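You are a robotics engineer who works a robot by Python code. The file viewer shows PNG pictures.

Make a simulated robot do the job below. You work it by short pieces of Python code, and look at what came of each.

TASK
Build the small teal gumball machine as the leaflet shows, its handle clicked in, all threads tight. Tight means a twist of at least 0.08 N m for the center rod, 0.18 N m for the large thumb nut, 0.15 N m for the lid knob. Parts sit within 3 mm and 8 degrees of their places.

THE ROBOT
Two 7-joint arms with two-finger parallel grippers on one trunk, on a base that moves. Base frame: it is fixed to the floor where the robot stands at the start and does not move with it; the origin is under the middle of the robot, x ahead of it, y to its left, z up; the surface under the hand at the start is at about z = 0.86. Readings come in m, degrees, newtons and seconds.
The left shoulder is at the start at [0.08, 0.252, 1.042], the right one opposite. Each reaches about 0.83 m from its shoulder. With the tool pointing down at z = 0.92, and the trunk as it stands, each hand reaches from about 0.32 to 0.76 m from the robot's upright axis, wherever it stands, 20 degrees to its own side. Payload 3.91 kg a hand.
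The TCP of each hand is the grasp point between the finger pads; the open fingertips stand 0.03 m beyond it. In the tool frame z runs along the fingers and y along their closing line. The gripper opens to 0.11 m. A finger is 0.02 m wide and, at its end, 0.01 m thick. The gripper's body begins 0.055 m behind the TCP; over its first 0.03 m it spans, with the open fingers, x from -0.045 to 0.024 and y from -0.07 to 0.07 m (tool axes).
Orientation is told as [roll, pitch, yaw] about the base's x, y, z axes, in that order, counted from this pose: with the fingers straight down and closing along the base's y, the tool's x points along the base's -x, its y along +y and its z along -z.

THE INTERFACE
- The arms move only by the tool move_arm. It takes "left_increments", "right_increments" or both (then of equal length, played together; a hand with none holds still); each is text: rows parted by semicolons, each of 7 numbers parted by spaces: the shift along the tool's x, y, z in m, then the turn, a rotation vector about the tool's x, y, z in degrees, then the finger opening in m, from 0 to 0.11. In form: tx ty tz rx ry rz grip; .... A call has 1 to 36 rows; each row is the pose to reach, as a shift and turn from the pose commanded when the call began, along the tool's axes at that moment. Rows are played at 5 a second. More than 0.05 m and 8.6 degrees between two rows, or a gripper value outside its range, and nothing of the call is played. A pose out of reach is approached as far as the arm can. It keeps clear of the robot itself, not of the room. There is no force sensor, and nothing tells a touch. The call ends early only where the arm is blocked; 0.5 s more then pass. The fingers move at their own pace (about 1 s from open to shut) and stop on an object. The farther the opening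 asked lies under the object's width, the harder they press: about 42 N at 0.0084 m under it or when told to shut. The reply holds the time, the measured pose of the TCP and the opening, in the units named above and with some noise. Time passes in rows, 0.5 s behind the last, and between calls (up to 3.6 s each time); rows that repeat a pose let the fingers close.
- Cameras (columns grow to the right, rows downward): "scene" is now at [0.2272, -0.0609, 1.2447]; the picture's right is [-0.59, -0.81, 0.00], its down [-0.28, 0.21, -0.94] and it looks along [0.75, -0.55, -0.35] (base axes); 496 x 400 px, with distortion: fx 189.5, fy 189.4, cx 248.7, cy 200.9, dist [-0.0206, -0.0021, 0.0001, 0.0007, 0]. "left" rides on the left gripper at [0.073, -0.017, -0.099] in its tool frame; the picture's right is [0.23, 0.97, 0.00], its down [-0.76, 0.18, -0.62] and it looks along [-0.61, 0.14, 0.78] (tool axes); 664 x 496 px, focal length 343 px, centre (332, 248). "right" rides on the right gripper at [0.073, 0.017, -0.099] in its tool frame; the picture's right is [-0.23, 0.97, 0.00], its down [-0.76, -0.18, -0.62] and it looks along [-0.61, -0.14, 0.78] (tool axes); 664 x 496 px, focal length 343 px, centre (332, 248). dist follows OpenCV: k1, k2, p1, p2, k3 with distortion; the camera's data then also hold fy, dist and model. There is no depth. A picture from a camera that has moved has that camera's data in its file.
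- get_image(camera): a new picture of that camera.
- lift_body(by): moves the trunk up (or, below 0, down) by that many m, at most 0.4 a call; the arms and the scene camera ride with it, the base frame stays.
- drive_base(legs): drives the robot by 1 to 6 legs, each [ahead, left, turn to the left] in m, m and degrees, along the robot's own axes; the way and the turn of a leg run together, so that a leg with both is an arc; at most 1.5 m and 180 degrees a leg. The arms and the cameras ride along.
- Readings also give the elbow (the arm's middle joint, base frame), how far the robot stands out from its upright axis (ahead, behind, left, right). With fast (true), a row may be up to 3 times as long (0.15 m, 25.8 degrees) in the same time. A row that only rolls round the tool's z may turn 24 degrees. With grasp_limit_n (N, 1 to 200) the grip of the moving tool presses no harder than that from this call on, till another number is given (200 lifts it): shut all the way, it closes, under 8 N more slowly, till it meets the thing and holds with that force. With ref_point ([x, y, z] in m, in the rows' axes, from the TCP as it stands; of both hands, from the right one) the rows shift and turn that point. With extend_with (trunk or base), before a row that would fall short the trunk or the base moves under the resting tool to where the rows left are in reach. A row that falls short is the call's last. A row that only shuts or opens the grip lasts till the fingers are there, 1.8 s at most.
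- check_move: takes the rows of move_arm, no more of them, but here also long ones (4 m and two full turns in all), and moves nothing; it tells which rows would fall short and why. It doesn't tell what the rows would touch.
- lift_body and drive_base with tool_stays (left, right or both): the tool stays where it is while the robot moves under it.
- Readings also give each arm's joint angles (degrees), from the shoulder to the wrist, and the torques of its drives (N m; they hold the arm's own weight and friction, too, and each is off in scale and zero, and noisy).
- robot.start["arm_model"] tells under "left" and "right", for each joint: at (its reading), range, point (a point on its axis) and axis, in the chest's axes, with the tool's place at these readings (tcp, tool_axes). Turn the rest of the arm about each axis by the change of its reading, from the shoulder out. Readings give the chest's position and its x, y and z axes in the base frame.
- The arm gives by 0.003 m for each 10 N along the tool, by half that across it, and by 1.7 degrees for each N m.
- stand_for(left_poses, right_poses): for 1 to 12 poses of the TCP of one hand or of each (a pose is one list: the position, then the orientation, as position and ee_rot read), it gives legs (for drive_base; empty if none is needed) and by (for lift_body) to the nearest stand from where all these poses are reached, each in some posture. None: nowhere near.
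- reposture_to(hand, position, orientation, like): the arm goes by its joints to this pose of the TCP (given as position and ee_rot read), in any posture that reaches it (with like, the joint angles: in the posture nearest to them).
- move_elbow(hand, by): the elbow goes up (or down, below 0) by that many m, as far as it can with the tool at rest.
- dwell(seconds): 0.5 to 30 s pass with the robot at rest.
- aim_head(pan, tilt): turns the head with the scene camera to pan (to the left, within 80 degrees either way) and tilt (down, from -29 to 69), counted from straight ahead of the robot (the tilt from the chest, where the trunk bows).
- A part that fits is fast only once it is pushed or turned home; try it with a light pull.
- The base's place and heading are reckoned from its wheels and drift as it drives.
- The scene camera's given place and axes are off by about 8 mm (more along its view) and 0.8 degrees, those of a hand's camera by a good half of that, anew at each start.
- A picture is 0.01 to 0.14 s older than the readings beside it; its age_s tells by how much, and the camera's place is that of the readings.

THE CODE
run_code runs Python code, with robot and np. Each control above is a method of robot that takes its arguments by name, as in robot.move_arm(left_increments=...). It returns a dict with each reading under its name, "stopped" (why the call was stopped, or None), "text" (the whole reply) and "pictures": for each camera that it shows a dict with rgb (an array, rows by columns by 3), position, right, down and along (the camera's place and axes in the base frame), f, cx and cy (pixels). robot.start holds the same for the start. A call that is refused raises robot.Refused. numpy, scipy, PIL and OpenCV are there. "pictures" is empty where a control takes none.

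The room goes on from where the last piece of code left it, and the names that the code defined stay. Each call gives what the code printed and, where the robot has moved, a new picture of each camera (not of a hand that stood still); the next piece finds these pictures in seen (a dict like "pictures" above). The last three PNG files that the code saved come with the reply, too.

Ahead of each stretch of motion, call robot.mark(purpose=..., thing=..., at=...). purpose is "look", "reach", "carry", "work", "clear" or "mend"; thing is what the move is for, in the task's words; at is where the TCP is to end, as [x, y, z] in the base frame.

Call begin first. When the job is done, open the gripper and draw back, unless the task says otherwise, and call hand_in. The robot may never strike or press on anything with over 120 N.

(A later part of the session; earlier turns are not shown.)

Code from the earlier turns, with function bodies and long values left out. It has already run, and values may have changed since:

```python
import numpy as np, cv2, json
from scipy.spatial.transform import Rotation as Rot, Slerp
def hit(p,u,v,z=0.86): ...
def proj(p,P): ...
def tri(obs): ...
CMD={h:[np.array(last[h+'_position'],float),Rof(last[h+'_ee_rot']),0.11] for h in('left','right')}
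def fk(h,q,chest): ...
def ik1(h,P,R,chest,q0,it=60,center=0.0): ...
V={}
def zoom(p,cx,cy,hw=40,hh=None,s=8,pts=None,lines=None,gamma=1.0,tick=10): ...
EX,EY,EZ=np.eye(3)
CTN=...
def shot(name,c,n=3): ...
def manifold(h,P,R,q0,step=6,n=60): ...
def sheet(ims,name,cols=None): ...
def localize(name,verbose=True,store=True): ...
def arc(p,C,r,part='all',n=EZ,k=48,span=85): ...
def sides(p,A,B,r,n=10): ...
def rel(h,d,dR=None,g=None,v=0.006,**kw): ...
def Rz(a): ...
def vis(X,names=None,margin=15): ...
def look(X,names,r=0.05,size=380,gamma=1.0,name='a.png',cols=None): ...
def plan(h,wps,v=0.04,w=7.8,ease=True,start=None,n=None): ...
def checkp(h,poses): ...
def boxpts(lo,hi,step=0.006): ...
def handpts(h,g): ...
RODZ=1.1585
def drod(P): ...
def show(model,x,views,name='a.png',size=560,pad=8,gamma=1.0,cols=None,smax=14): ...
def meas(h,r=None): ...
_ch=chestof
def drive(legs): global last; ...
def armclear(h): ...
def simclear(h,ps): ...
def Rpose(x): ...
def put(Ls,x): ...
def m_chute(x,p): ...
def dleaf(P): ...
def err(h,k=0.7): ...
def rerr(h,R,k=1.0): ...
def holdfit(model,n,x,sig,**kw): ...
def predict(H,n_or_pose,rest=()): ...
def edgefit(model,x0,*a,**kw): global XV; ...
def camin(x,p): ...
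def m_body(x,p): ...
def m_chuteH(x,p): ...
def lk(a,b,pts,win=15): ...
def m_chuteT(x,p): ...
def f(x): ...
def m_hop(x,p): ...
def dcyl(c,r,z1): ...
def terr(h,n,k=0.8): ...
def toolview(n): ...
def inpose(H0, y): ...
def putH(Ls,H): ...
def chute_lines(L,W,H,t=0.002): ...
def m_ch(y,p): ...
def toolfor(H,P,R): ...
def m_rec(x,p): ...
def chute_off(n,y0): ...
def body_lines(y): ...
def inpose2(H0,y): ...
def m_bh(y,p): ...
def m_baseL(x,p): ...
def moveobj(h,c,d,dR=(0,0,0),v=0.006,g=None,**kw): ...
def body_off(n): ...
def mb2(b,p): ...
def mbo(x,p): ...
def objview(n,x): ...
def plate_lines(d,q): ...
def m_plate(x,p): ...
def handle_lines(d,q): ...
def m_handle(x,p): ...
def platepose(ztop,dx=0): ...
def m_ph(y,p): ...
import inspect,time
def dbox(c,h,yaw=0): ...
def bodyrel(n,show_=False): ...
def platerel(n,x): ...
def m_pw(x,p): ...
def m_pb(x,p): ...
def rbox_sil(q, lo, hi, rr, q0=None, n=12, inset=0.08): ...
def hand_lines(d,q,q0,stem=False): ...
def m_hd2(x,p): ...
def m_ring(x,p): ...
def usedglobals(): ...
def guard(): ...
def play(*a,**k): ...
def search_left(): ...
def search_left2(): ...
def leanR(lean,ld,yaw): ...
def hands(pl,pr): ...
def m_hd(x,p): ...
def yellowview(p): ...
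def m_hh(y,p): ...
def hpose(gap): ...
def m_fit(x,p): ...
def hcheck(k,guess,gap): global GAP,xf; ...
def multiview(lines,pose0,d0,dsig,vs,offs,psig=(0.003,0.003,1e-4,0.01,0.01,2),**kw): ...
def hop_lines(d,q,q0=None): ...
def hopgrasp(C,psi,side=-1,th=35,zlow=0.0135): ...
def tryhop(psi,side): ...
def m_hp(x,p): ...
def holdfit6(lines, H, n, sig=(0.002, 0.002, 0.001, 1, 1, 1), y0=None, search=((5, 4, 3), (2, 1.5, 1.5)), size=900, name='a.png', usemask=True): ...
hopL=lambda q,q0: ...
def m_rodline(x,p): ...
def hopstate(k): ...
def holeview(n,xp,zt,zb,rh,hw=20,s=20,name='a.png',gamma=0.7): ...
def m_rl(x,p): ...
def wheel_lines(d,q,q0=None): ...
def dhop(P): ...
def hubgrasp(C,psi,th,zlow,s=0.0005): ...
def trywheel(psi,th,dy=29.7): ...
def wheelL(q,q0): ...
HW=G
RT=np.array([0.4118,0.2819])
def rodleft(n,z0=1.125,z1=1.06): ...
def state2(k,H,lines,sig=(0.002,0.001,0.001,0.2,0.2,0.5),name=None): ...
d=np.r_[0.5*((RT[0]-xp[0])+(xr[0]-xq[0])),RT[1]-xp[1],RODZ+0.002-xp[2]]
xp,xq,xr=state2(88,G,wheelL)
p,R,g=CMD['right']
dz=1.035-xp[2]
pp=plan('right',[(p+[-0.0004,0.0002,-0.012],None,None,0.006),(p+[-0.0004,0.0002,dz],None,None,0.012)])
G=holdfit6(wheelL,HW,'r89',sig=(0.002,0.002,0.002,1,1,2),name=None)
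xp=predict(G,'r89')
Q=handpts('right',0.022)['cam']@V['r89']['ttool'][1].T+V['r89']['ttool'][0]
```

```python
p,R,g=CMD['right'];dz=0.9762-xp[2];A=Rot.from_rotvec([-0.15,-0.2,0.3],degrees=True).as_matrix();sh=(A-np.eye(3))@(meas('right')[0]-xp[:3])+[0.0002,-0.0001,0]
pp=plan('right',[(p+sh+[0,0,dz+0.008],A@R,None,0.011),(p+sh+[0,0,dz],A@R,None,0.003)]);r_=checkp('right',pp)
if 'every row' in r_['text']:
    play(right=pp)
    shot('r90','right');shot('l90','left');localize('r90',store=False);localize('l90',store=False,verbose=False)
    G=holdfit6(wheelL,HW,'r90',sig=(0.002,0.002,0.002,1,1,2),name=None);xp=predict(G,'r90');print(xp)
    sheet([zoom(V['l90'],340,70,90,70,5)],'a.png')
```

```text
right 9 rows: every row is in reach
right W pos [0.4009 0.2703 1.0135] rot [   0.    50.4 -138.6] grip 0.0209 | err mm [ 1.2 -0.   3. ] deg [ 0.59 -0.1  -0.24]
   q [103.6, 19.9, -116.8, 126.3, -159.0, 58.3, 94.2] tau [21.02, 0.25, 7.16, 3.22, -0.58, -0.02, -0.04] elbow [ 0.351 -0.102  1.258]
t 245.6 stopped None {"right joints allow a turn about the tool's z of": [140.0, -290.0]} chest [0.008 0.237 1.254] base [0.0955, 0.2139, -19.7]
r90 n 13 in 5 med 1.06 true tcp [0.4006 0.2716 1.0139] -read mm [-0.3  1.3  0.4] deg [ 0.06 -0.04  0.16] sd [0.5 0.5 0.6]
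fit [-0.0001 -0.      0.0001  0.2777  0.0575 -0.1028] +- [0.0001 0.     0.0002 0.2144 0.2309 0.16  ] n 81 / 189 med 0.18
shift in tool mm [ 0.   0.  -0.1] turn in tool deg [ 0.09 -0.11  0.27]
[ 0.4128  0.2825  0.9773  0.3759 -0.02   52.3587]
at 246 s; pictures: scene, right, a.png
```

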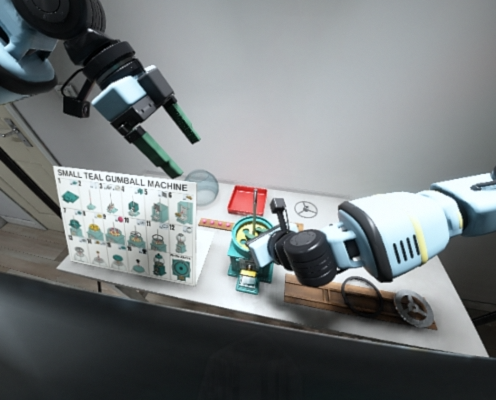

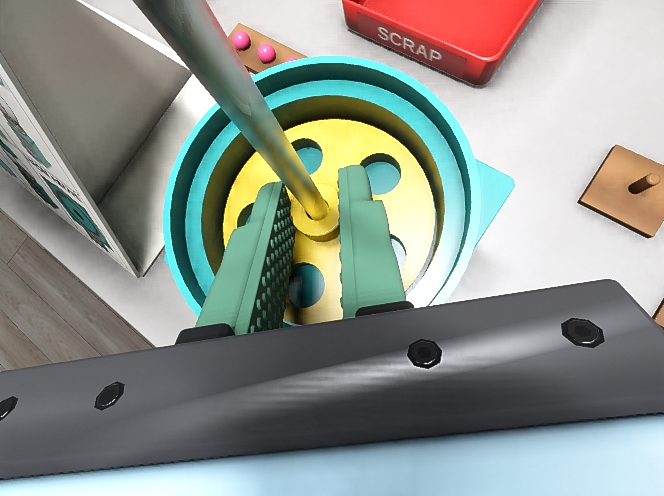

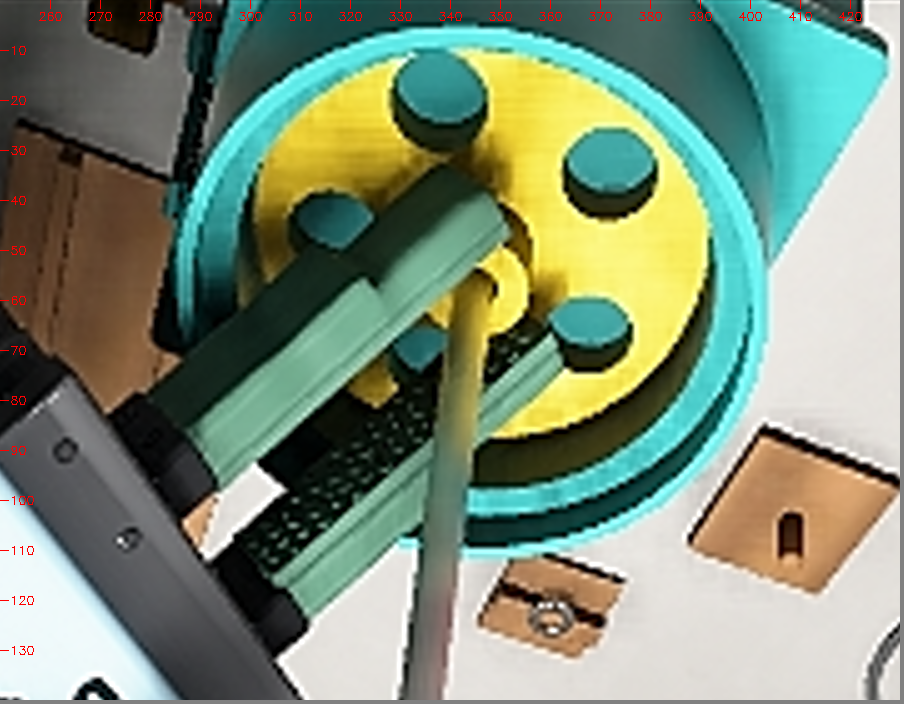

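```python
HW=G
xh90=np.array([0.4125,0.2815,0.9655,0,0,-1.7])
for s in((4,3),(2,1.5,1.5)):xh90=edgefit(m_hp,xh90,['r90'],[0.002,0.002,0.002,0.2,0.2,1],search=s)
print('wheel - floor mm',((xp[:3]-xh90[:3]-[0,0,0.0109])*1e3).round(1))
BL=np.array([0.528,0.42,0.875]);vv=vis(BL);print([(float(a),b,c) for a,b,c in vv][:24])
look(BL,['l61','l70','r78','r59','r76','r56'],r=0.085,size=620,name='a.png',cols=3);
GL=np.array([0.66,0.555,0.92]);vv=vis(GL);print([(float(a),b,c) for a,b,c in vv][:24])
look(GL,[b for a,b,c in vv[:8]],r=0.11,size=460,name='b.png',cols=4);
```

```text
fit [ 0.4125  0.2825  0.966   0.0753  0.0392 -1.946 ] +- [0.     0.0001 0.0001 0.1132 0.1325 0.1022] n 139 / 253 med 0.22
fit [ 0.4125  0.2826  0.966   0.1513  0.102  -1.8712] +- [0.0001 0.0001 0.0001 0.1204 0.1447 0.1203] n 121 / 253 med 0.2
wheel - floor mm [ 0.2 -0.1  0.4]
[(0.28, 'l61', 41), (0.28, 'l65', 42), (0.28, 'l66', 42), (0.28, 'l67', 42), (0.28, 'l68', 42), (0.28, 'l69', 42), (0.3, 'l70', 39), (0.31, 'r25', 78), (0.32, 'r24', 73), (0.34, 'r90', 42), (0.35, 'l4', 78), (0.35, 'r66', 58), (0.35, 'r67', 58), (0.35, 'r68', 58), (0.35, 'r69', 58), (0.36, 'l10', 78), (0.36, 'l11', 78), (0.36, 'l12', 78), (0.36, 'l13', 78), (0.36, 'l15', 78), (0.36, 'l16', 78), (0.36, 'l170', 78), (0.36, 'l171', 78), (0.36, 'l172', 78)]
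[(0.35, 'l30', 75), (0.38, 'l29', 63), (0.46, 'l0', 44), (0.47, 'L2', 64), (0.49, 'l1', 40), (0.5, 'r24', 84), (0.5, 'r25', 87), (0.51, 'l28', 43), (0.52, 'L3', 75), (0.53, 'l48', 77), (0.53, 'l49', 78), (0.53, 'l50', 78), (0.54, 'l32', 39), (0.54, 'l47', 74), (0.54, 'r13', 53), (0.55, 'r26', 82), (0.56, 'L1', 68), (0.56, 'l51', 73), (0.56, 'r88', 47), (0.57, 'r87', 47), (0.58, 'r86', 46), (0.59, 'r23', 57), (0.67, 'l46', 50)]
at 246 s; pictures: a.png, b.png
```

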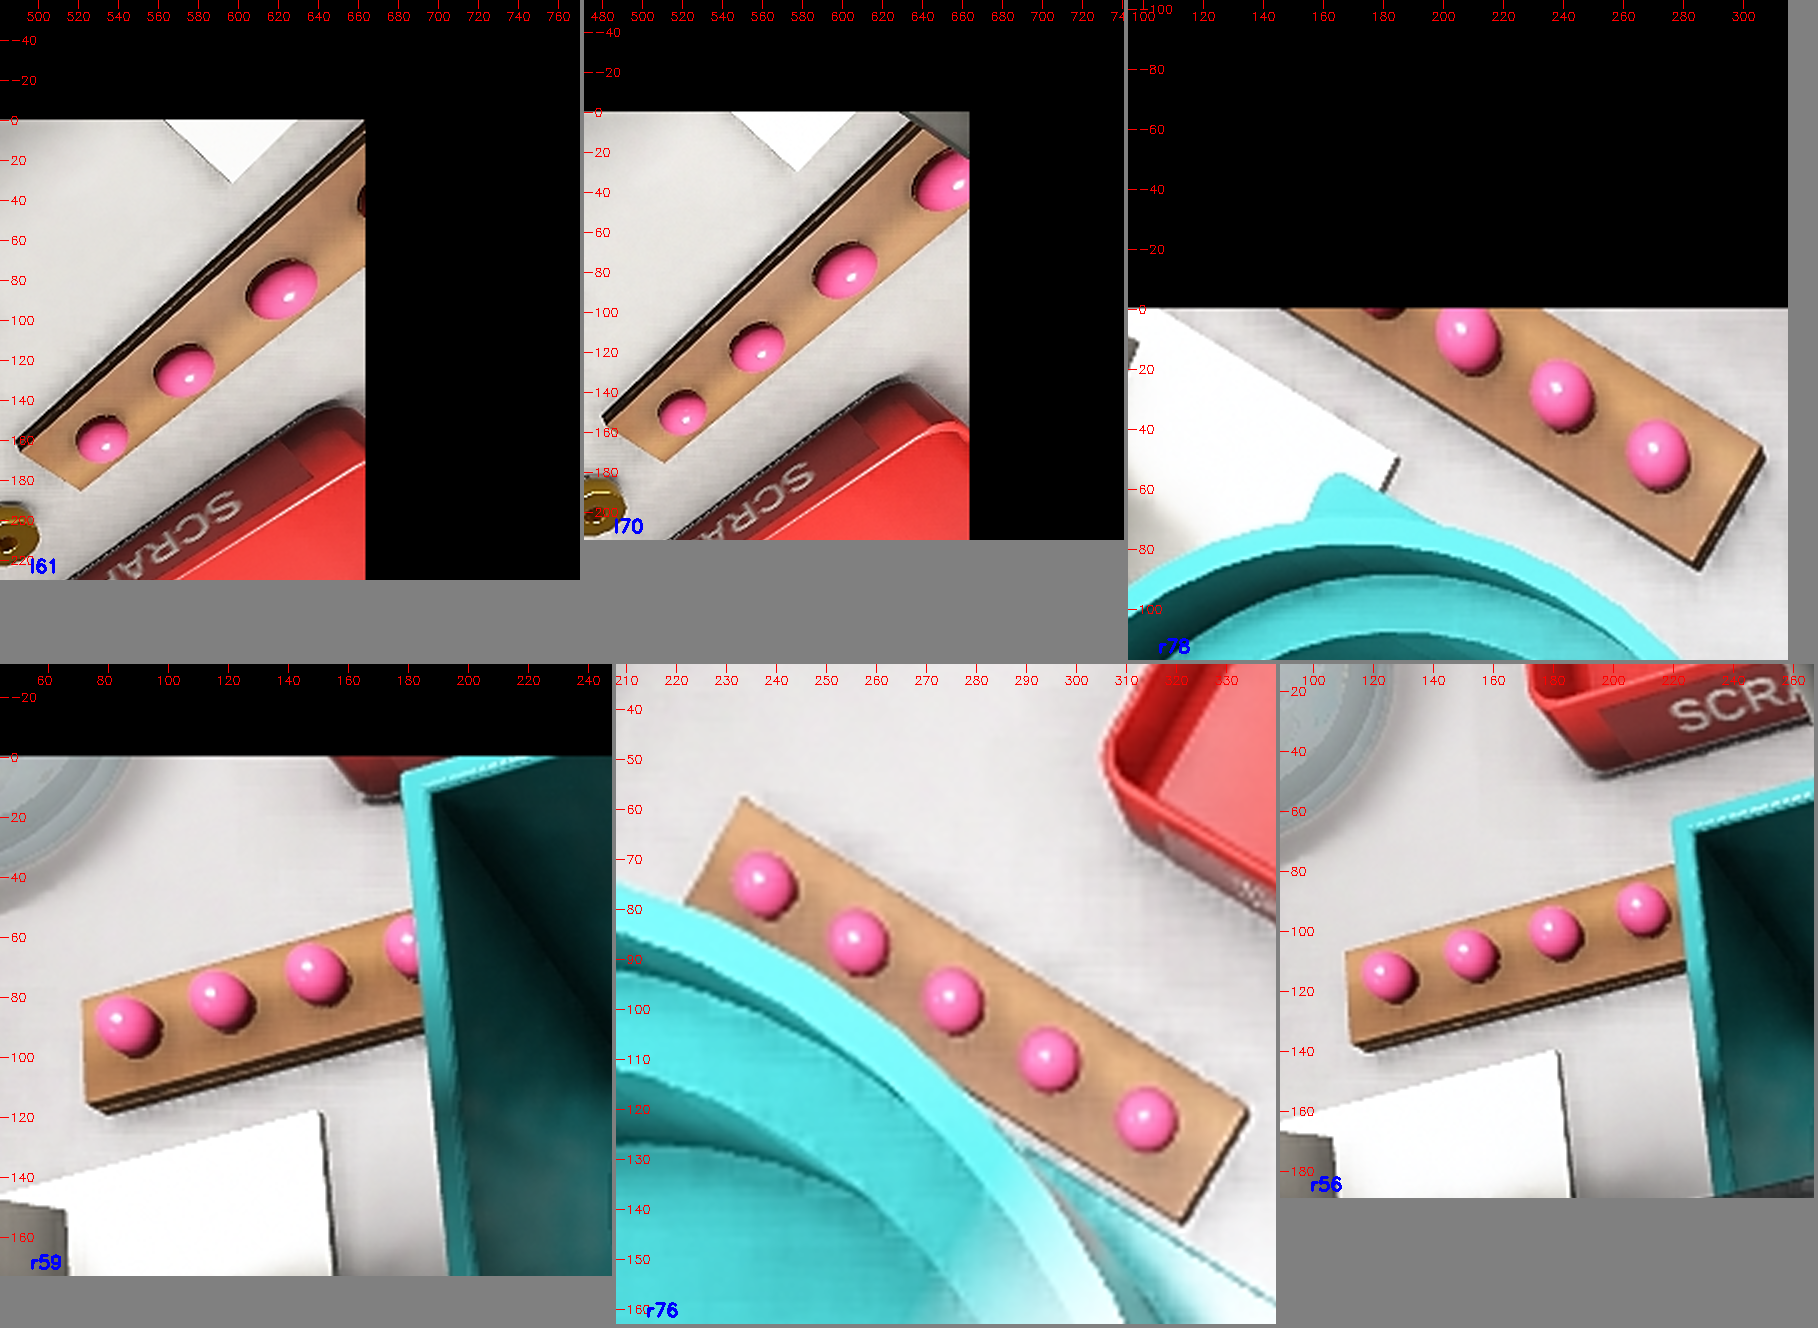

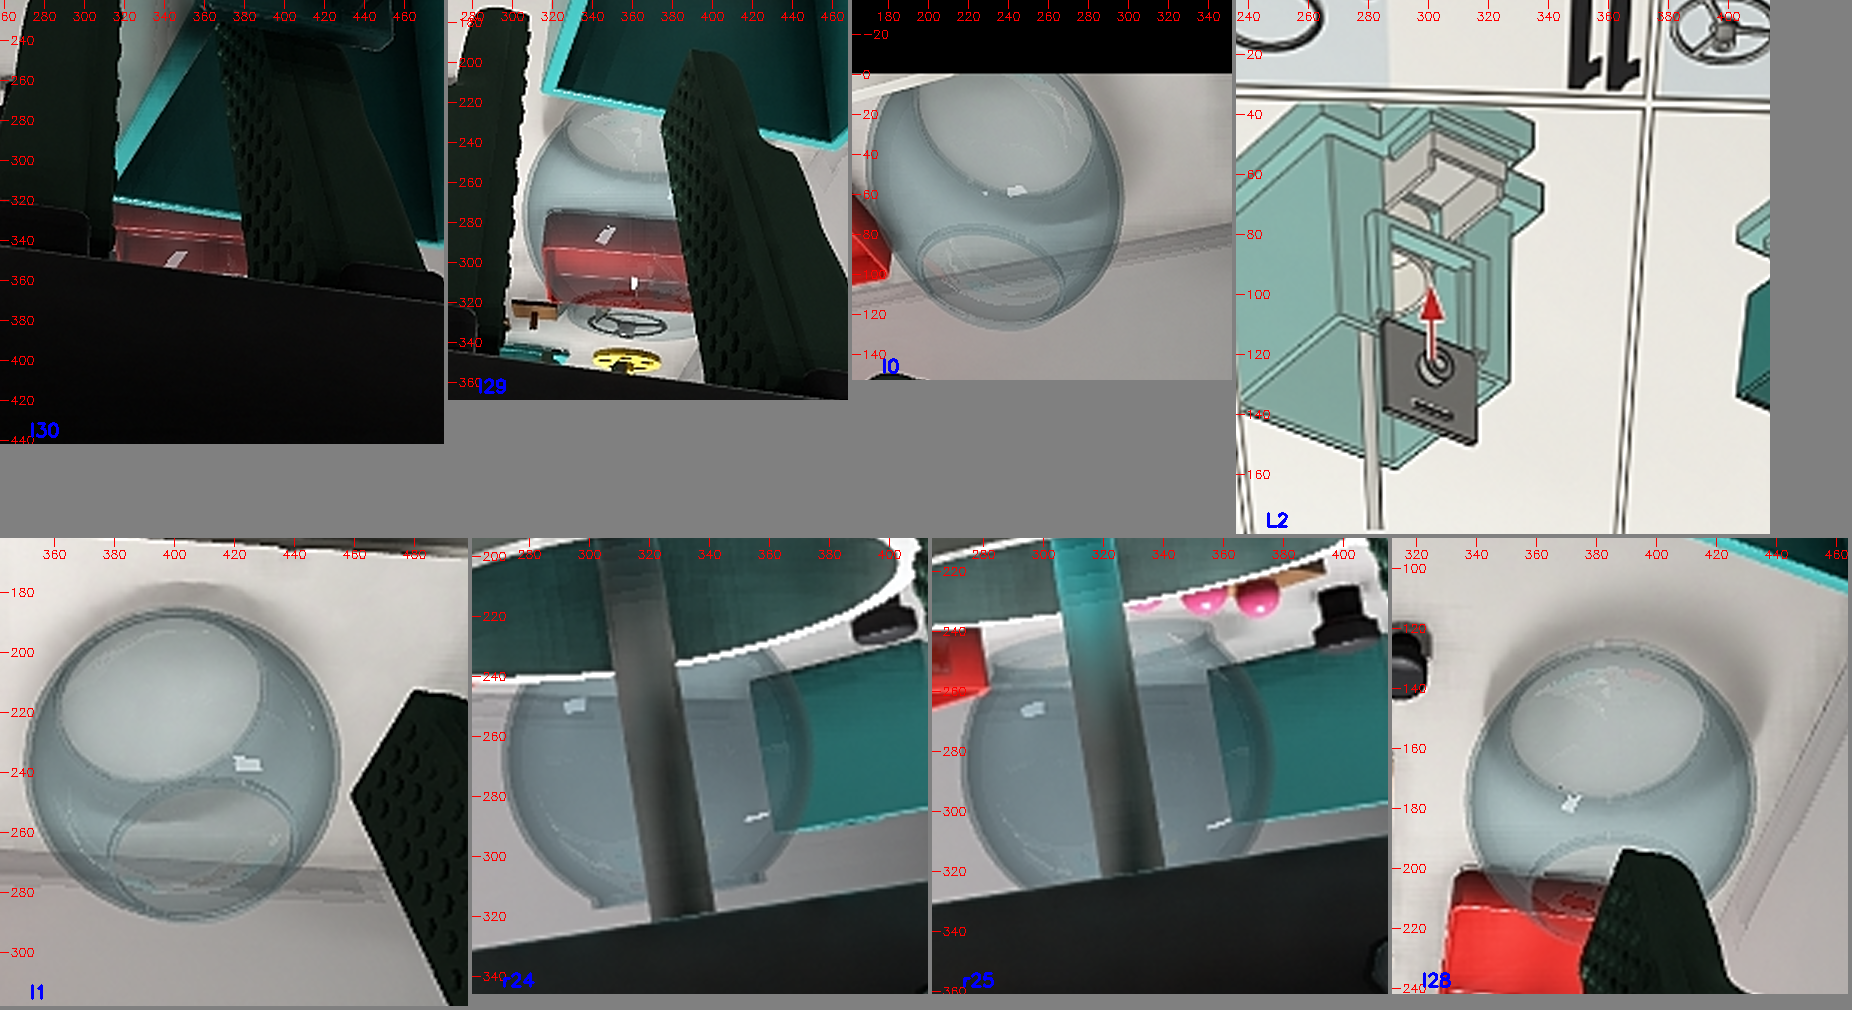

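```python
def sph(p,C,r,k=20,part=(0,360)):
    d=np.array(C)-p['position'];D=np.linalg.norm(d);n=d/D;a=np.cross(n,EZ);a/=np.linalg.norm(a);b=np.cross(a,n);t=np.radians(np.linspace(part[0],part[1],k,endpoint=part[1]-part[0]<360))[:,None]
    return np.array(C)-n*r*r/D+r*np.sqrt(1-r*r/D/D)*(np.cos(t)*a+np.sin(t)*b)
def pinkview(p):
    q=dict(p);r=p['rgb'].astype(float);m=np.clip((r[...,2]-r[...,1]+0.25*(r[...,0]-r[...,1])-8)/36,0,1)*(r[...,0]>r[...,2])
    q['rgb']=np.repeat((m*255).astype(np.uint8)[...,None],3,2);q.pop('sm',None);return q
B0=np.array([hit(V['r76'],*uv,0.873) for uv in[(314,122),(294.5,110),(275.5,98),(256,86.5),(237.5,75)]]);print(B0)
vs=['l61','l70','r78','r59','r76','r56','r89','r25']
def ball_lines(d,q,q0):
    P={'position':q};return [sph(P,[0,(k-2)*d[0],d[1]],d[2]) for k in range(5)]
c=B0.mean(0)
XB,DB,of_=multiview(ball_lines,[c[0],c[1],0.86,0,0,np.degrees(np.arctan2(B0[0,0]-B0[4,0],B0[4,1]-B0[0,1]))],[0.029,0.013,0.008],[0.001,0.004,0.001],[pinkview(V[n]) for n in vs],[0.0007]*8,search=(5,4,3,2,1.5),size=450,cols=4)
BALL=np.array([XB[:3]+Rz(XB[5])@[0,(k-2)*DB[0],DB[1]] for k in range(5)]);print(BALL)
print('tray corner',tri([(V['l61'],521,185),(V['l70'],511,175),(V['r78'],305.5,45.5),(V['r76'],334,118)]),tri([(V['l61'],490.5,165),(V['r78'],284.5,84),(V['r76'],321,141.5)]))
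```

```text
[[0.5262 0.3584 0.873 ]
 [0.5272 0.3884 0.873 ]
 [0.5284 0.4183 0.873 ]
 [0.5289 0.4487 0.873 ]
 [0.5299 0.4783 0.873 ]]
pose [ 0.5282  0.4186  0.86   -0.     -0.     -1.826 ] dims [0.03   0.013  0.0075] 
offs mm [[0.0, 0.1, 0.2], [0.3, -0.2, -0.1], [0.1, -0.1, 0.2], [-0.1, 0.0, -0.2], [-0.1, -0.1, 0.1], [0.1, 0.1, -0.0], [-0.1, 0.0, -0.0], [-0.2, 0.1, -0.1]]
[[0.5263 0.3585 0.873 ]
 [0.5272 0.3886 0.873 ]
 [0.5282 0.4186 0.873 ]
 [0.5291 0.4486 0.873 ]
 [0.5301 0.4786 0.873 ]]
tray corner (array([0.5428, 0.3386, 0.8676]), [array([ 0.8, -0.2]), array([ 0.6, -0. ]), array([ 0.1, -0.7]), array([0.2, 1.1])]) (array([0.5101, 0.3393, 0.8658]), [array([ 0.7, -0.1]), array([-0.3, -0.1]), array([0.3, 0.4])])
at 246 s; pictures: a.png
```

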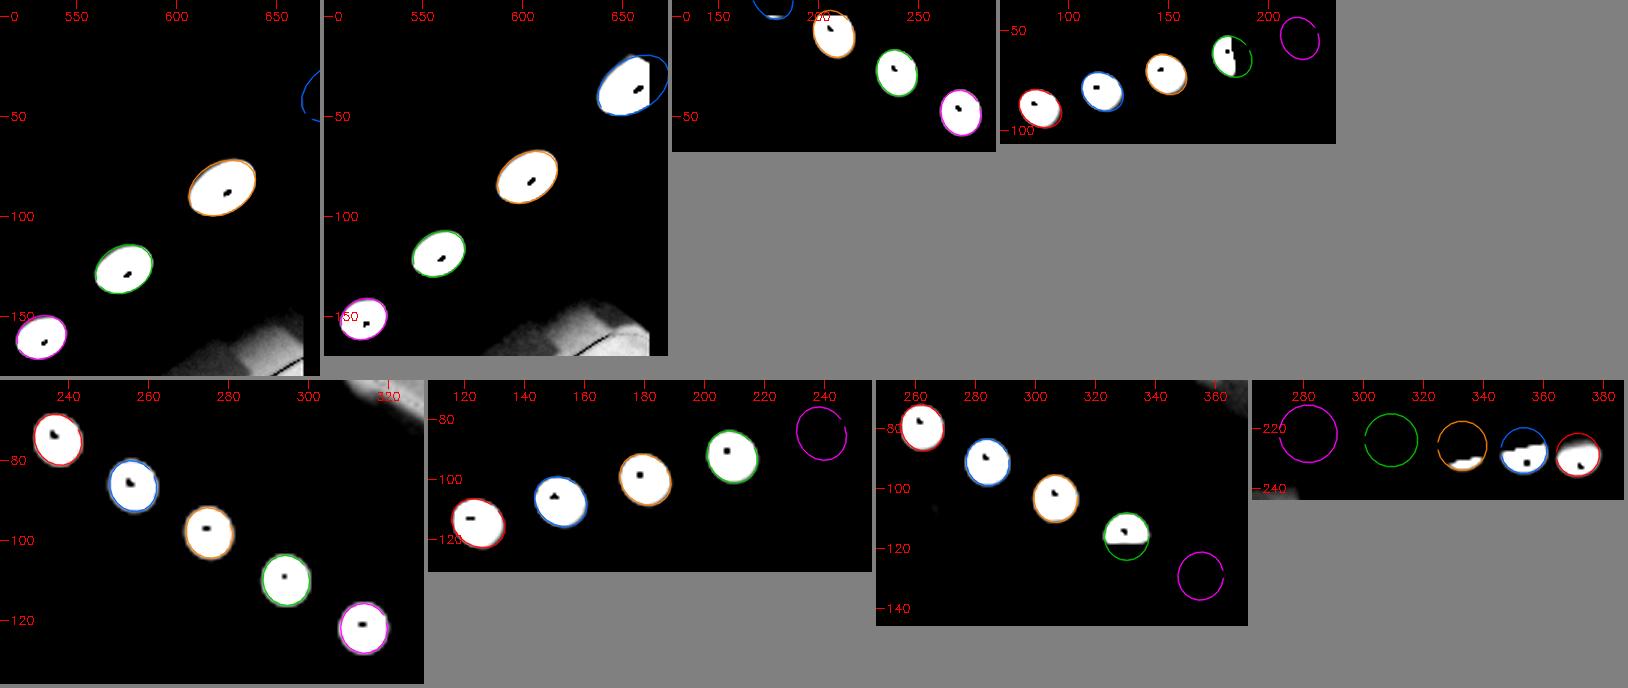

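```python
print(tri([(V['l28'],386,176),(V['r86'],312,36),(V['r25'],324,289),(V['l1'],402,237)]))
a=look([0.66,0.555,0.92],['r86','r88','l47','l51','r26','r13'],r=0.1,size=600,name='a.png',cols=3)
KN=np.array([0.55,0.59,0.875]);vv=vis(KN);print([(float(a),b,c) for a,b,c in vv][:14])
NT=np.array([0.53,0.32,0.866]);v2=vis(NT);print([(float(a),b,c) for a,b,c in v2][:14])
sheet(look(KN,['r56','r57','r25','r86','l28'],r=0.03,size=370,name=None)+look(NT,['l61','l70','r78','r80','r76'],r=0.03,size=370,name=None),'b.png',5)
```

```text
(array([0.6604, 0.5296, 0.918 ]), [array([-0.9,  1.9]), array([ 0.2, -1.1]), array([ 1.8, -3.5]), array([-0.2,  2. ])])
[(0.35, 'l31', 67), (0.43, 'L3', 66), (0.46, 'r25', 82), (0.47, 'l10', 81), (0.47, 'l11', 81), (0.47, 'l12', 81), (0.47, 'l13', 81), (0.47, 'l15', 81), (0.47, 'l16', 81), (0.47, 'l170', 81), (0.47, 'l171', 81), (0.47, 'l172', 81), (0.47, 'l180', 81), (0.47, 'l181', 81)]
[(0.22, 'r29', 37), (0.26, 'r24', 67), (0.29, 'r80', 25), (0.3, 'l61', 43), (0.3, 'l65', 44), (0.3, 'l66', 44), (0.3, 'l67', 44), (0.3, 'l68', 44), (0.3, 'l69', 44), (0.3, 'r78', 25), (0.3, 'r79', 24), (0.31, 'r90', 31), (0.32, 'l70', 42), (0.32, 'r26', 67)]
at 246 s; pictures: a.png, b.png
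```

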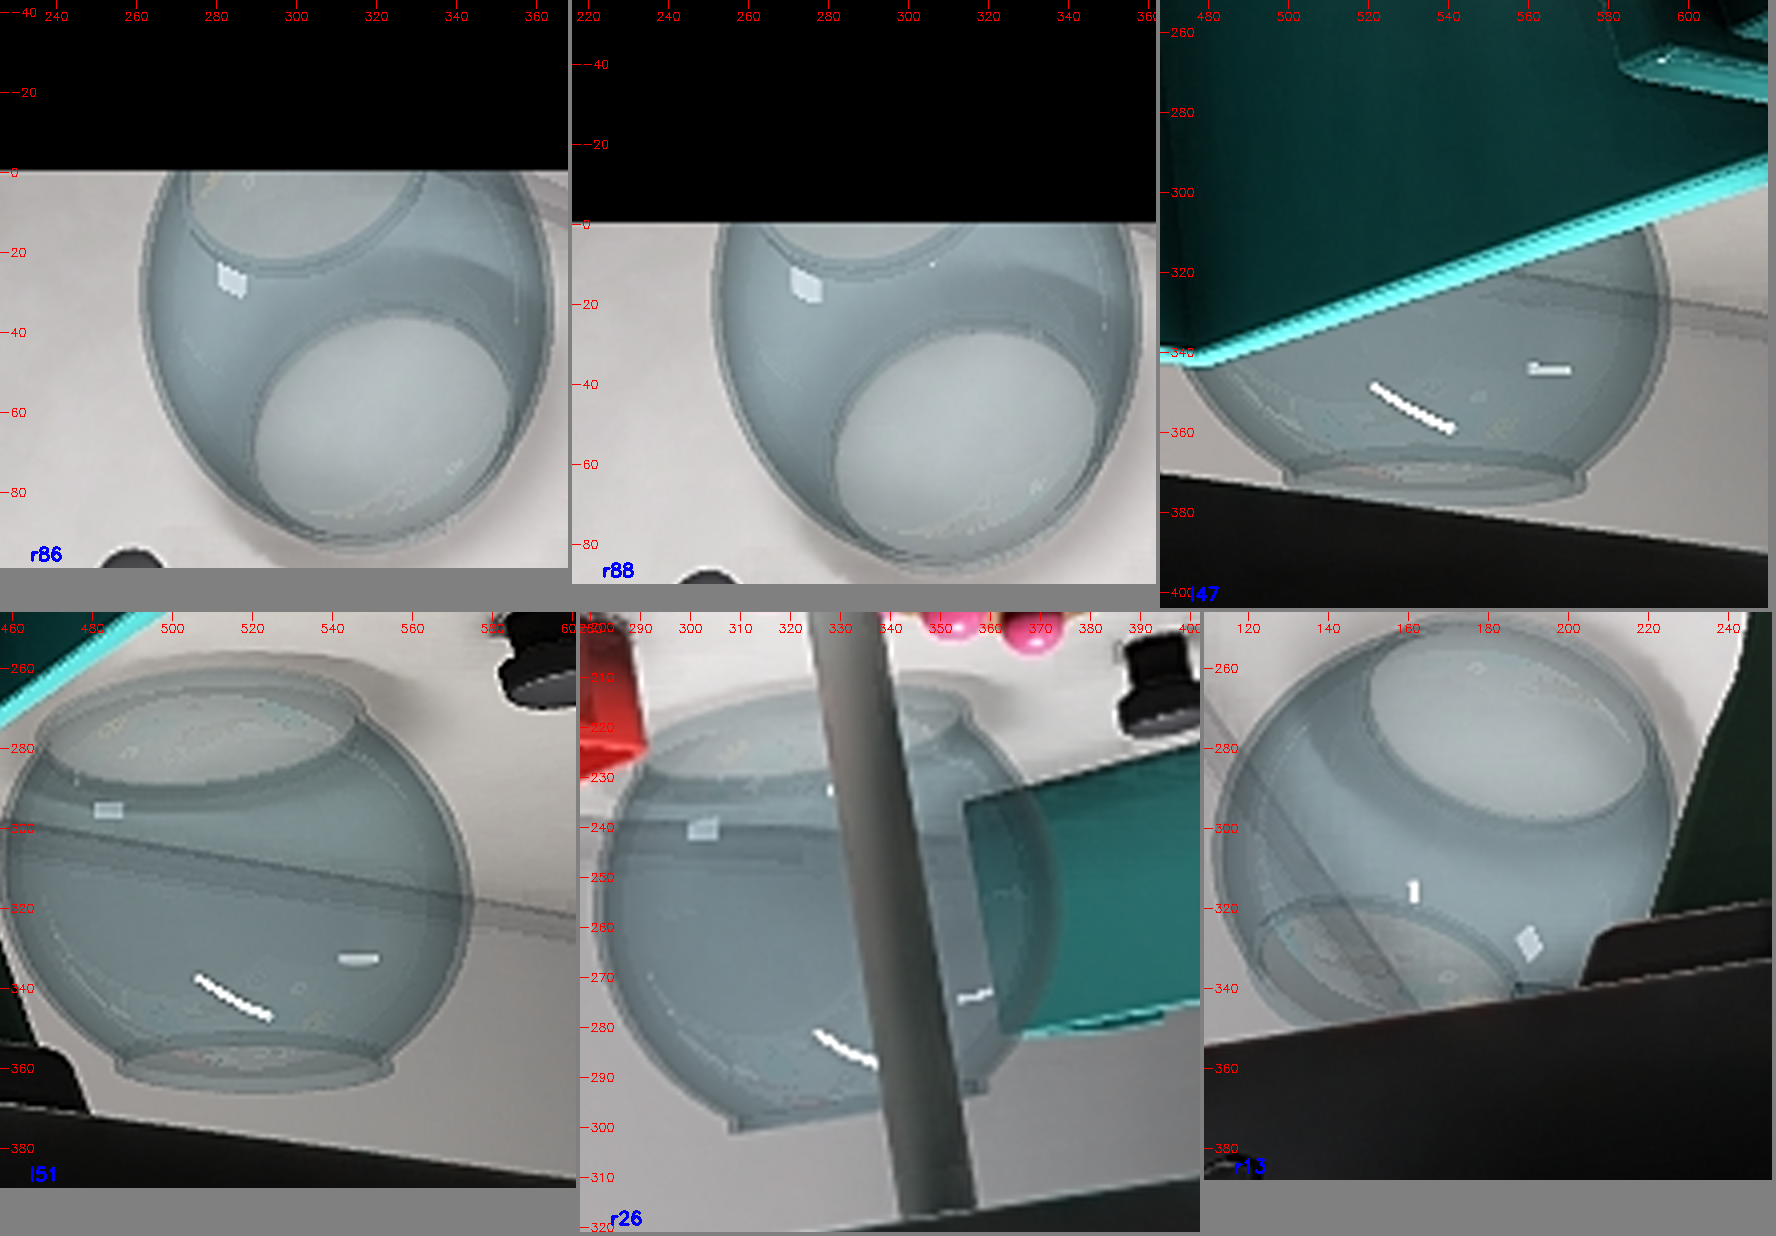

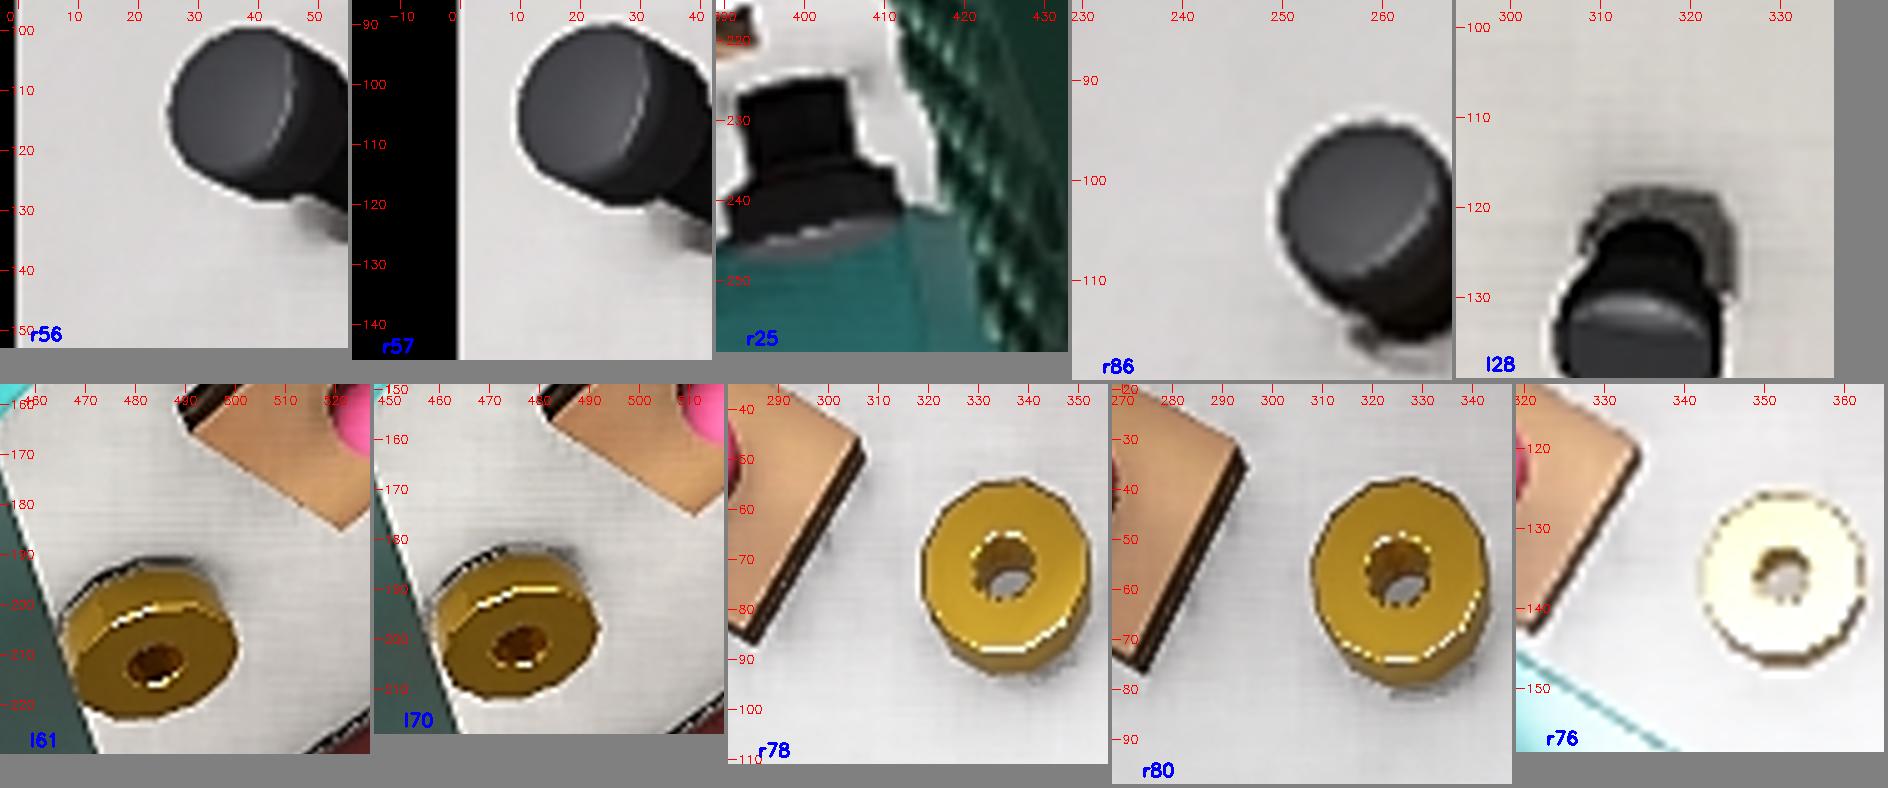

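```python
def globe_lines(d,q,q0):
    R,zc,rt,zt,rb,hn=d;P={'position':q};el=np.degrees(np.arctan2(q0[2]-0.06,np.hypot(q0[0],q0[1])));sp=35 if el<25 else 50
    o=[sph(P,[0,0,zc],R,24,(-sp,sp)),sph(P,[0,0,zc],R,24,(180-sp,180+sp))]
    if el<25:o+=[arc(P,[0,0,zt],rt,'far' if q0[2]>0.125 else 'near',span=80,k=48)]+sides(P,[0,0,zt-0.001],[0,0,zt-0.004],rt,3)+[arc(P,[0,0,0],rb,'near',span=80,k=48)]+sides(P,[0,0,0.001],[0,0,0.004],rb,3)
    return o
vs=['r86','l28','r25','r26','r24','l51','l47','r13']
XGl,DGl,of_=multiview(globe_lines,[0.6604,0.5296,0.86,0,0,0],[0.071,0.056,0.042,0.12,0.051,0.006],[0.003]*6,vs,[0.0007]*8,search=(5,4,3,2,1.5),size=450,cols=4,psig=(0.005,0.005,1e-4,0.01,0.01,0.01))
import shutil;shutil.copy('a.png','b.png')
def knob_lines(d,q,q0):
    rh,zt,z1,rs=d;P={'position':q};el=np.degrees(np.arctan2(q0[2],np.hypot(q0[0],q0[1])))
    o=[arc(P,[0,0,zt],rh,'far',span=85,k=24)]+sides(P,[0,0,z1+0.002],[0,0,zt-0.002],rh,4)+[arc(P,[0,0,0],rs,'near',span=60,k=24)]
    if el<35:o+=sides(P,[0,0,0.002],[0,0,0.008],rs,4)+[arc(P,[0,0,z1],rh,(50,85),k=48),arc(P,[0,0,z1],rh,(-85,-50),k=48)]
    return o
c,e=tri([(V['r56'],35,112),(V['r86'],257.5,102),(V['l28'],314,135)]);print(c,e)
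XK,DK,of_=multiview(knob_lines,[c[0],c[1],0.86,0,0,0],[0.013,c[2]-0.86,0.014,0.008],[0.002]*4,['r56','r57','r25','r26','r86','l28','l51'],[0.0007]*7,search=(3,2,1.5),size=450,cols=4,psig=(0.003,0.003,1e-4,0.01,0.01,0.01))
```

```text
pose [ 0.6599  0.5285  0.86   -0.0003 -0.0001  0.    ] dims [0.0718 0.0547 0.04   0.1189 0.0538 0.006 ] 
offs mm [[0.2, 0.3, 0.4], [-1.1, -0.3, 0.2], [0.3, -0.2, 0.2], [0.6, -0.1, -0.1], [0.4, -0.1, -0.3], [-0.2, 0.0, 0.5], [-0.6, 0.7, 0.1], [0.4, -0.4, 0.1]]
[0.551  0.5676 0.8844] [array([0.4, 1.1]), array([-0.4,  0.1]), array([0.9, 0.6])]
pose [ 0.5515  0.5662  0.86    0.0001 -0.0001  0.    ] dims [0.0135 0.024  0.0158 0.0088] 
offs mm [[0.4, 0.0, 0.4], [0.4, 0.1, 0.6], [0.1, 0.0, 0.2], [0.3, -0.1, 0.2], [0.1, 0.1, 0.1], [-1.4, -0.3, 0.3], [-0.0, 0.1, 0.3]]
at 246 s; pictures: b.png, a.png
```

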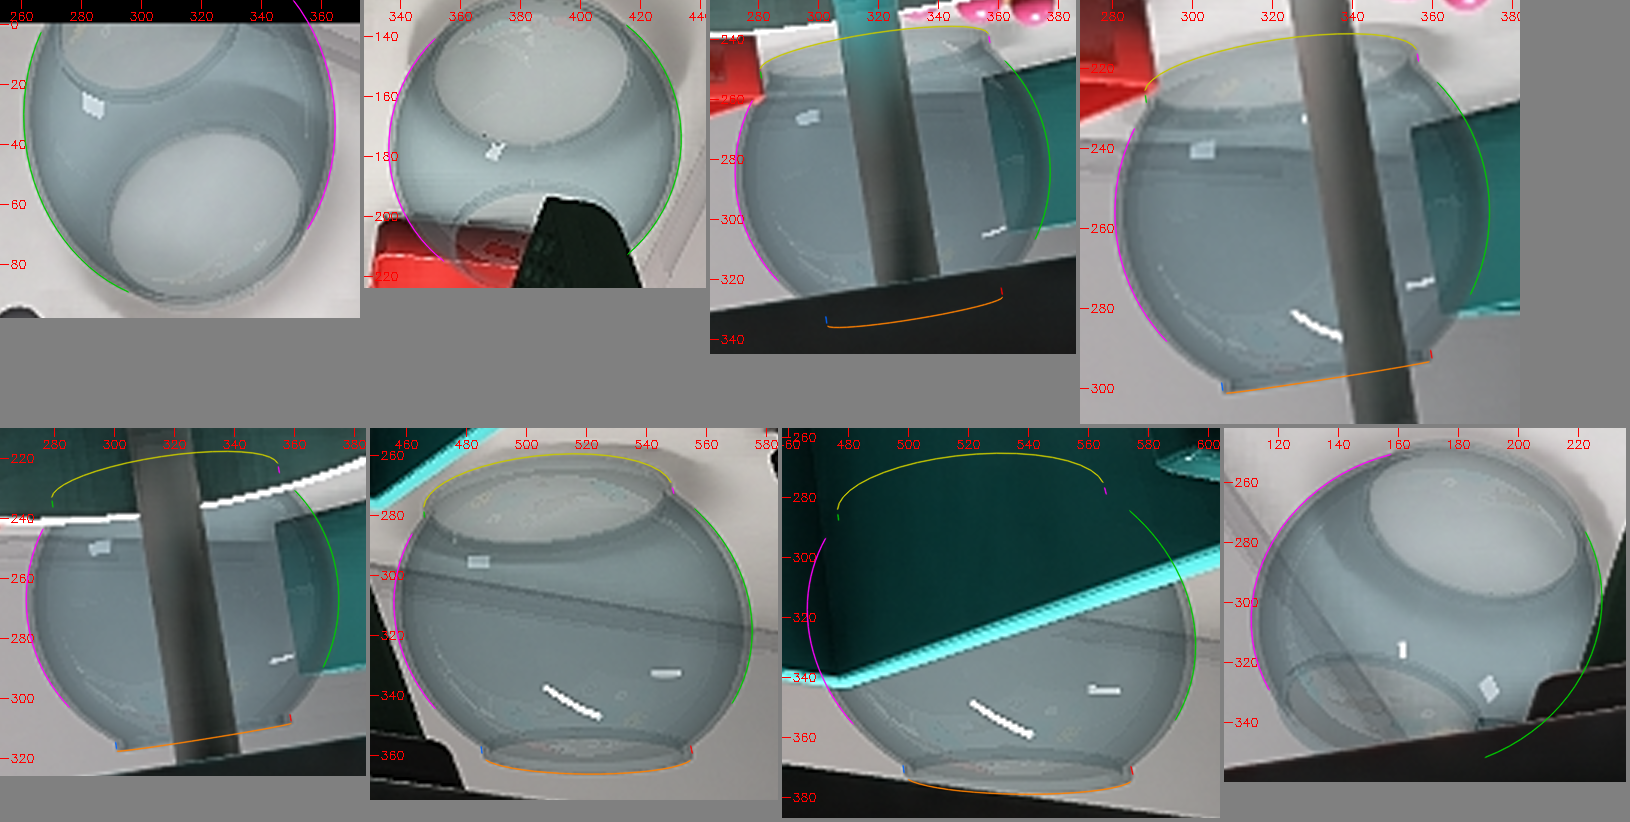

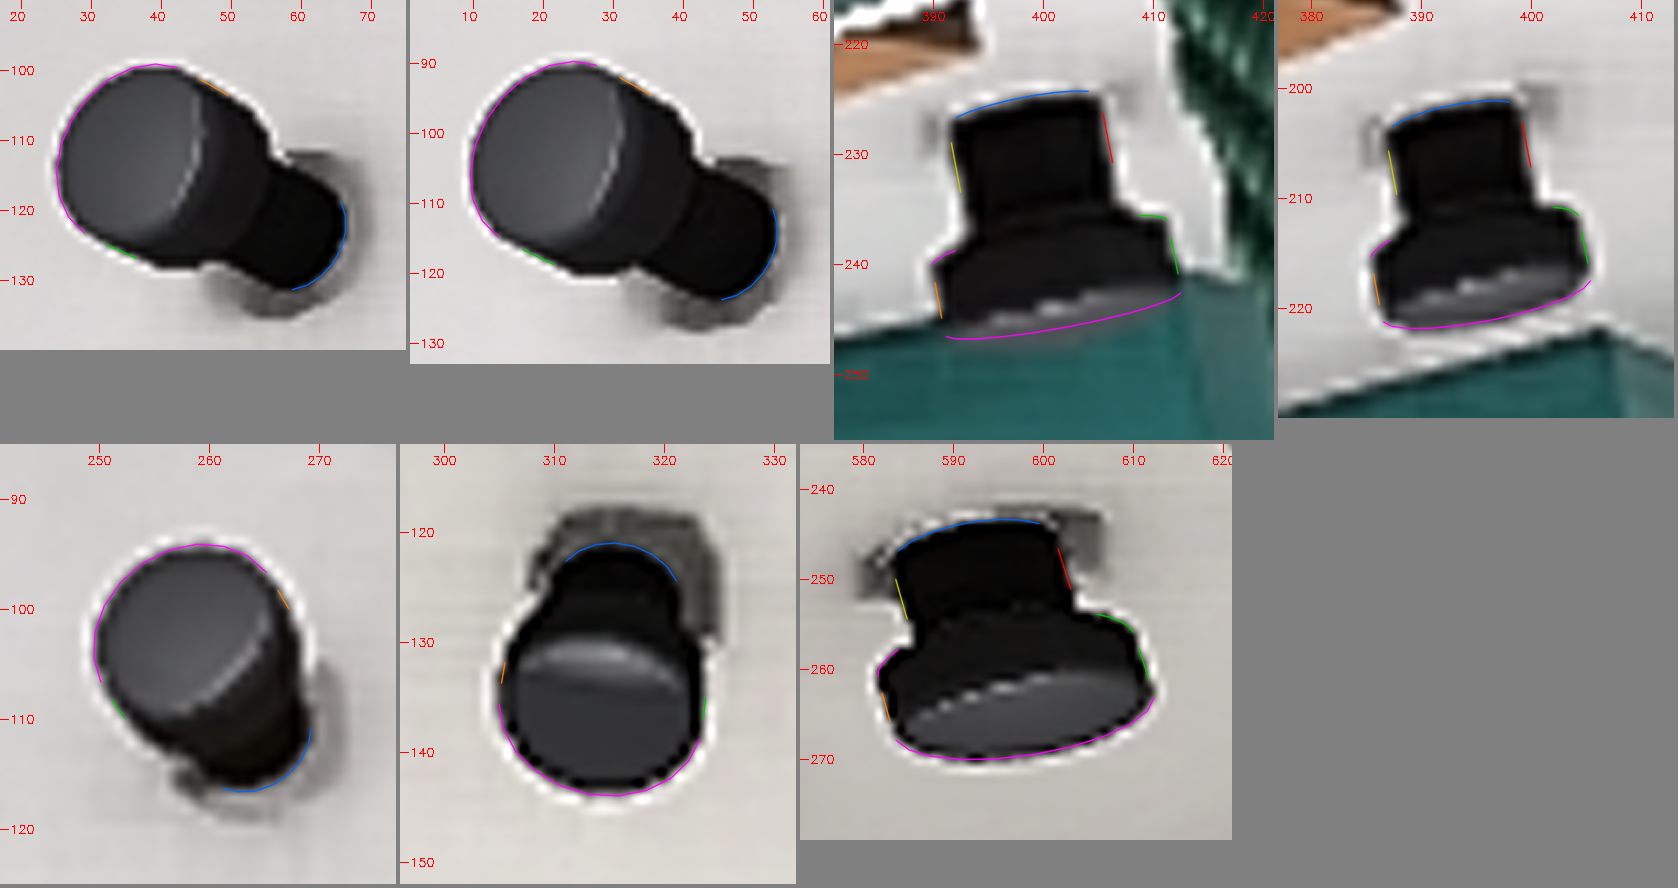

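```python
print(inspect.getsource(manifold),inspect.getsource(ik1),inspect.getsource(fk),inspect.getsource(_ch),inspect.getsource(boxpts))
WHL=np.array([0.4123,0.2819,0.9765]);YW=52.4
HOLE=np.array([WHL+[0.0301*np.cos(np.radians(YW+72*k)),0.0301*np.sin(np.radians(YW+72*k)),0.0085] for k in range(5)])
def hp2(h,g):
    o=handpts(h,g);s=1 if h=='right' else -1
    o['cam']=boxpts((-0.017,-0.017,-0.028),(0.017,0.017,0.003))@CTN[h][1].T+np.array([0.072,s*0.019,-0.096]);return o
def dhub(P):return dcyl(WHL[:2],0.011,WHL[2]+0.0204)(P)
def ballplace(h,k,R,b,Q=None):
    Q=Q or hp2(h,0.019);F=(Q['finger']-b)@R.T
    zc=HOLE[k][2]+0.0015-F[:,2].min();C=np.r_[HOLE[k][:2],zc]
    allp=np.vstack([Q['body'],Q['wrist'],Q['cam']]);A=(allp-b)@R.T+C;F=F+C
    return C-R@b,zc-0.984,dict(rodf=drod(F).min(),hopf=min(dhop(F).min(),dhub(F).min()),rod=drod(A).min(),hop=dhop(A).min(),leaf=dleaf(A).min())
import itertools
def ballsearch(h,k):
    Q=hp2(h,0.019);out=[];az=YW+72*k
    for th,dphi,rho in itertools.product((15,22,30,38),range(-75,76,15),range(0,360,15)):
        R=leanR(th,az+dphi,az+dphi+180+rho)   # rho 0: camera on the outer, lower side
        lo=-np.sign(R[2,0]);b=np.array([0.004*lo*min(1,abs(R[2,0])*4),0,0.025])
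        P,drop,c=ballplace(h,k,R,b,Q);m=min(c['rodf'],c['hopf']+0.002,c['rod']-0.003,c['hop'],c['leaf']-0.008)
        if m>0.004 and drop<0.016:out.append((m,th,dphi,rho,drop,P,R,b))
    return out
BS={(h,k):ballsearch(h,k) for h in('left','right') for k in range(5)}
for key,o in BS.items():
    print(key,len(o),sorted(set((a[1],a[2]) for a in o)))
print([(round(a[0],4),a[1],a[2],a[3],round(a[4],4)) for a in sorted(BS['left',2],key=lambda a:-a[0])[:40]])
```

```text
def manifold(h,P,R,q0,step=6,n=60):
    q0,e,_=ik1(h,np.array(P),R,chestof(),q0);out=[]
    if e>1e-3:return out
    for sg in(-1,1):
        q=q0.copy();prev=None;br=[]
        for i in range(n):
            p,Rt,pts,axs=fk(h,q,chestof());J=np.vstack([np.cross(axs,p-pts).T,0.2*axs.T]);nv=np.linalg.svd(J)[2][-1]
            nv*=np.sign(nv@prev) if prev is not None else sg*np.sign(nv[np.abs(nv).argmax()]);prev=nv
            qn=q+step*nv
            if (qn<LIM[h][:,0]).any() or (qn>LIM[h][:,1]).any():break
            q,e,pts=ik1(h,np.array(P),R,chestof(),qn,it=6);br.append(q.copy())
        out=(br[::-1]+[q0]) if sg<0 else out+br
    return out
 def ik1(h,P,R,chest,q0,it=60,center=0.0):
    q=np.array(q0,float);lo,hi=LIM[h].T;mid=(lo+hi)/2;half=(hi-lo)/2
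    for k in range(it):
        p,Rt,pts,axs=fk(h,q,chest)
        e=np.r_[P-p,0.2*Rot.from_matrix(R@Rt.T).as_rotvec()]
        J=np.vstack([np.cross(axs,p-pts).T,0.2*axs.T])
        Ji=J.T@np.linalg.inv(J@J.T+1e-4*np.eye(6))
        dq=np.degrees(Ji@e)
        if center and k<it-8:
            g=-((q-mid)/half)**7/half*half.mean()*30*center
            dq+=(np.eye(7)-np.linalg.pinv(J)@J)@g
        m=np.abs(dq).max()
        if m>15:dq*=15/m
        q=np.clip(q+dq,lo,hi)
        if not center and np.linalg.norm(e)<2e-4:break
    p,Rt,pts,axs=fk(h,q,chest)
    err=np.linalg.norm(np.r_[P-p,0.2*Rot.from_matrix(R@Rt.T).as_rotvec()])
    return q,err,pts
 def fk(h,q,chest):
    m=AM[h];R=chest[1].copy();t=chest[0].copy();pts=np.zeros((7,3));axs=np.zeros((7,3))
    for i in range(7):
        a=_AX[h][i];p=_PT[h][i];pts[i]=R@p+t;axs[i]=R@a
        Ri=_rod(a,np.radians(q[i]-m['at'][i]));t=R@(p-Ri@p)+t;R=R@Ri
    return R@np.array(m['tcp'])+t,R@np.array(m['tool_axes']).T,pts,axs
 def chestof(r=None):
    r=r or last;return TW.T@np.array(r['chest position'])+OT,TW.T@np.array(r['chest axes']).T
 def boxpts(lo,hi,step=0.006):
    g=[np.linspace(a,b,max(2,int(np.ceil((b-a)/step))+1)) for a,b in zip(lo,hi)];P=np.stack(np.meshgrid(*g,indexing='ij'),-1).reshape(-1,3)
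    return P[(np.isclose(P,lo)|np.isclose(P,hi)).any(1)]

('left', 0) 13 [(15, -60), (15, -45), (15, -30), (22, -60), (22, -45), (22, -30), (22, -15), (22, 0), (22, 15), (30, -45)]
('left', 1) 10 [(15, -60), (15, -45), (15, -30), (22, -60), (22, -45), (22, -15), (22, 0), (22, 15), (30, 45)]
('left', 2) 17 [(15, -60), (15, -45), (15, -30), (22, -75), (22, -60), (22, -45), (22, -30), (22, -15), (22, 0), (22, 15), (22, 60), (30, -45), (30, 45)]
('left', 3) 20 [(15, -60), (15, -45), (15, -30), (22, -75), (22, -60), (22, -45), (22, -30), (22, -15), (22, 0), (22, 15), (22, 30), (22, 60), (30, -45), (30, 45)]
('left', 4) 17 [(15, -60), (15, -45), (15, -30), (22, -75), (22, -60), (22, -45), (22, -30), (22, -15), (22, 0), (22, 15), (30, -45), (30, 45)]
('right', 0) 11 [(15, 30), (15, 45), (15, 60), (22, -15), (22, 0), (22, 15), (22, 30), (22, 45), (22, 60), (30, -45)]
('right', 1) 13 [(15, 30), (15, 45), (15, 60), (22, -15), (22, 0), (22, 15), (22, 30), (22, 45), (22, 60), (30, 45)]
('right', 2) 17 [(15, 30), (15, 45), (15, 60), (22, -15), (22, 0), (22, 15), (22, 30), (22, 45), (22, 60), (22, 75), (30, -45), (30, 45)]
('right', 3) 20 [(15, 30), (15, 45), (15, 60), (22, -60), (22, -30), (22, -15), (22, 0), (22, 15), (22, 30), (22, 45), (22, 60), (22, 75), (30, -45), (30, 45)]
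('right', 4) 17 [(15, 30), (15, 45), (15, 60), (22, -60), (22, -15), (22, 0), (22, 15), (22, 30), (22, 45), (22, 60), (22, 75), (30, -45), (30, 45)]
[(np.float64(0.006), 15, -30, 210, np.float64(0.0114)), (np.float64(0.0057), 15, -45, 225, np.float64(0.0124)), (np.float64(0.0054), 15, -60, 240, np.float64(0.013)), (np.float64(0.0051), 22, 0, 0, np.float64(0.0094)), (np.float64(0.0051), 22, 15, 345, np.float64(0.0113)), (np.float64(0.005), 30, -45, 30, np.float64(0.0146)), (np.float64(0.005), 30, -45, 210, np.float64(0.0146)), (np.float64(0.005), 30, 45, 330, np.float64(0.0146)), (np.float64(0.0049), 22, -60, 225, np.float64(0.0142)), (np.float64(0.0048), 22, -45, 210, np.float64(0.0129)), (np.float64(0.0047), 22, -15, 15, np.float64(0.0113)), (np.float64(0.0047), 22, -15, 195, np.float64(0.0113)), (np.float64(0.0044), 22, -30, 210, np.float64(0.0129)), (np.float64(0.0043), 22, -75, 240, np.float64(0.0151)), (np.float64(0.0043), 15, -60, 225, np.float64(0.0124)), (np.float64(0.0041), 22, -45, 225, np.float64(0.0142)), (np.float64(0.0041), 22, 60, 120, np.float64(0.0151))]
at 246 s; pictures: none, as the robot has not moved
```

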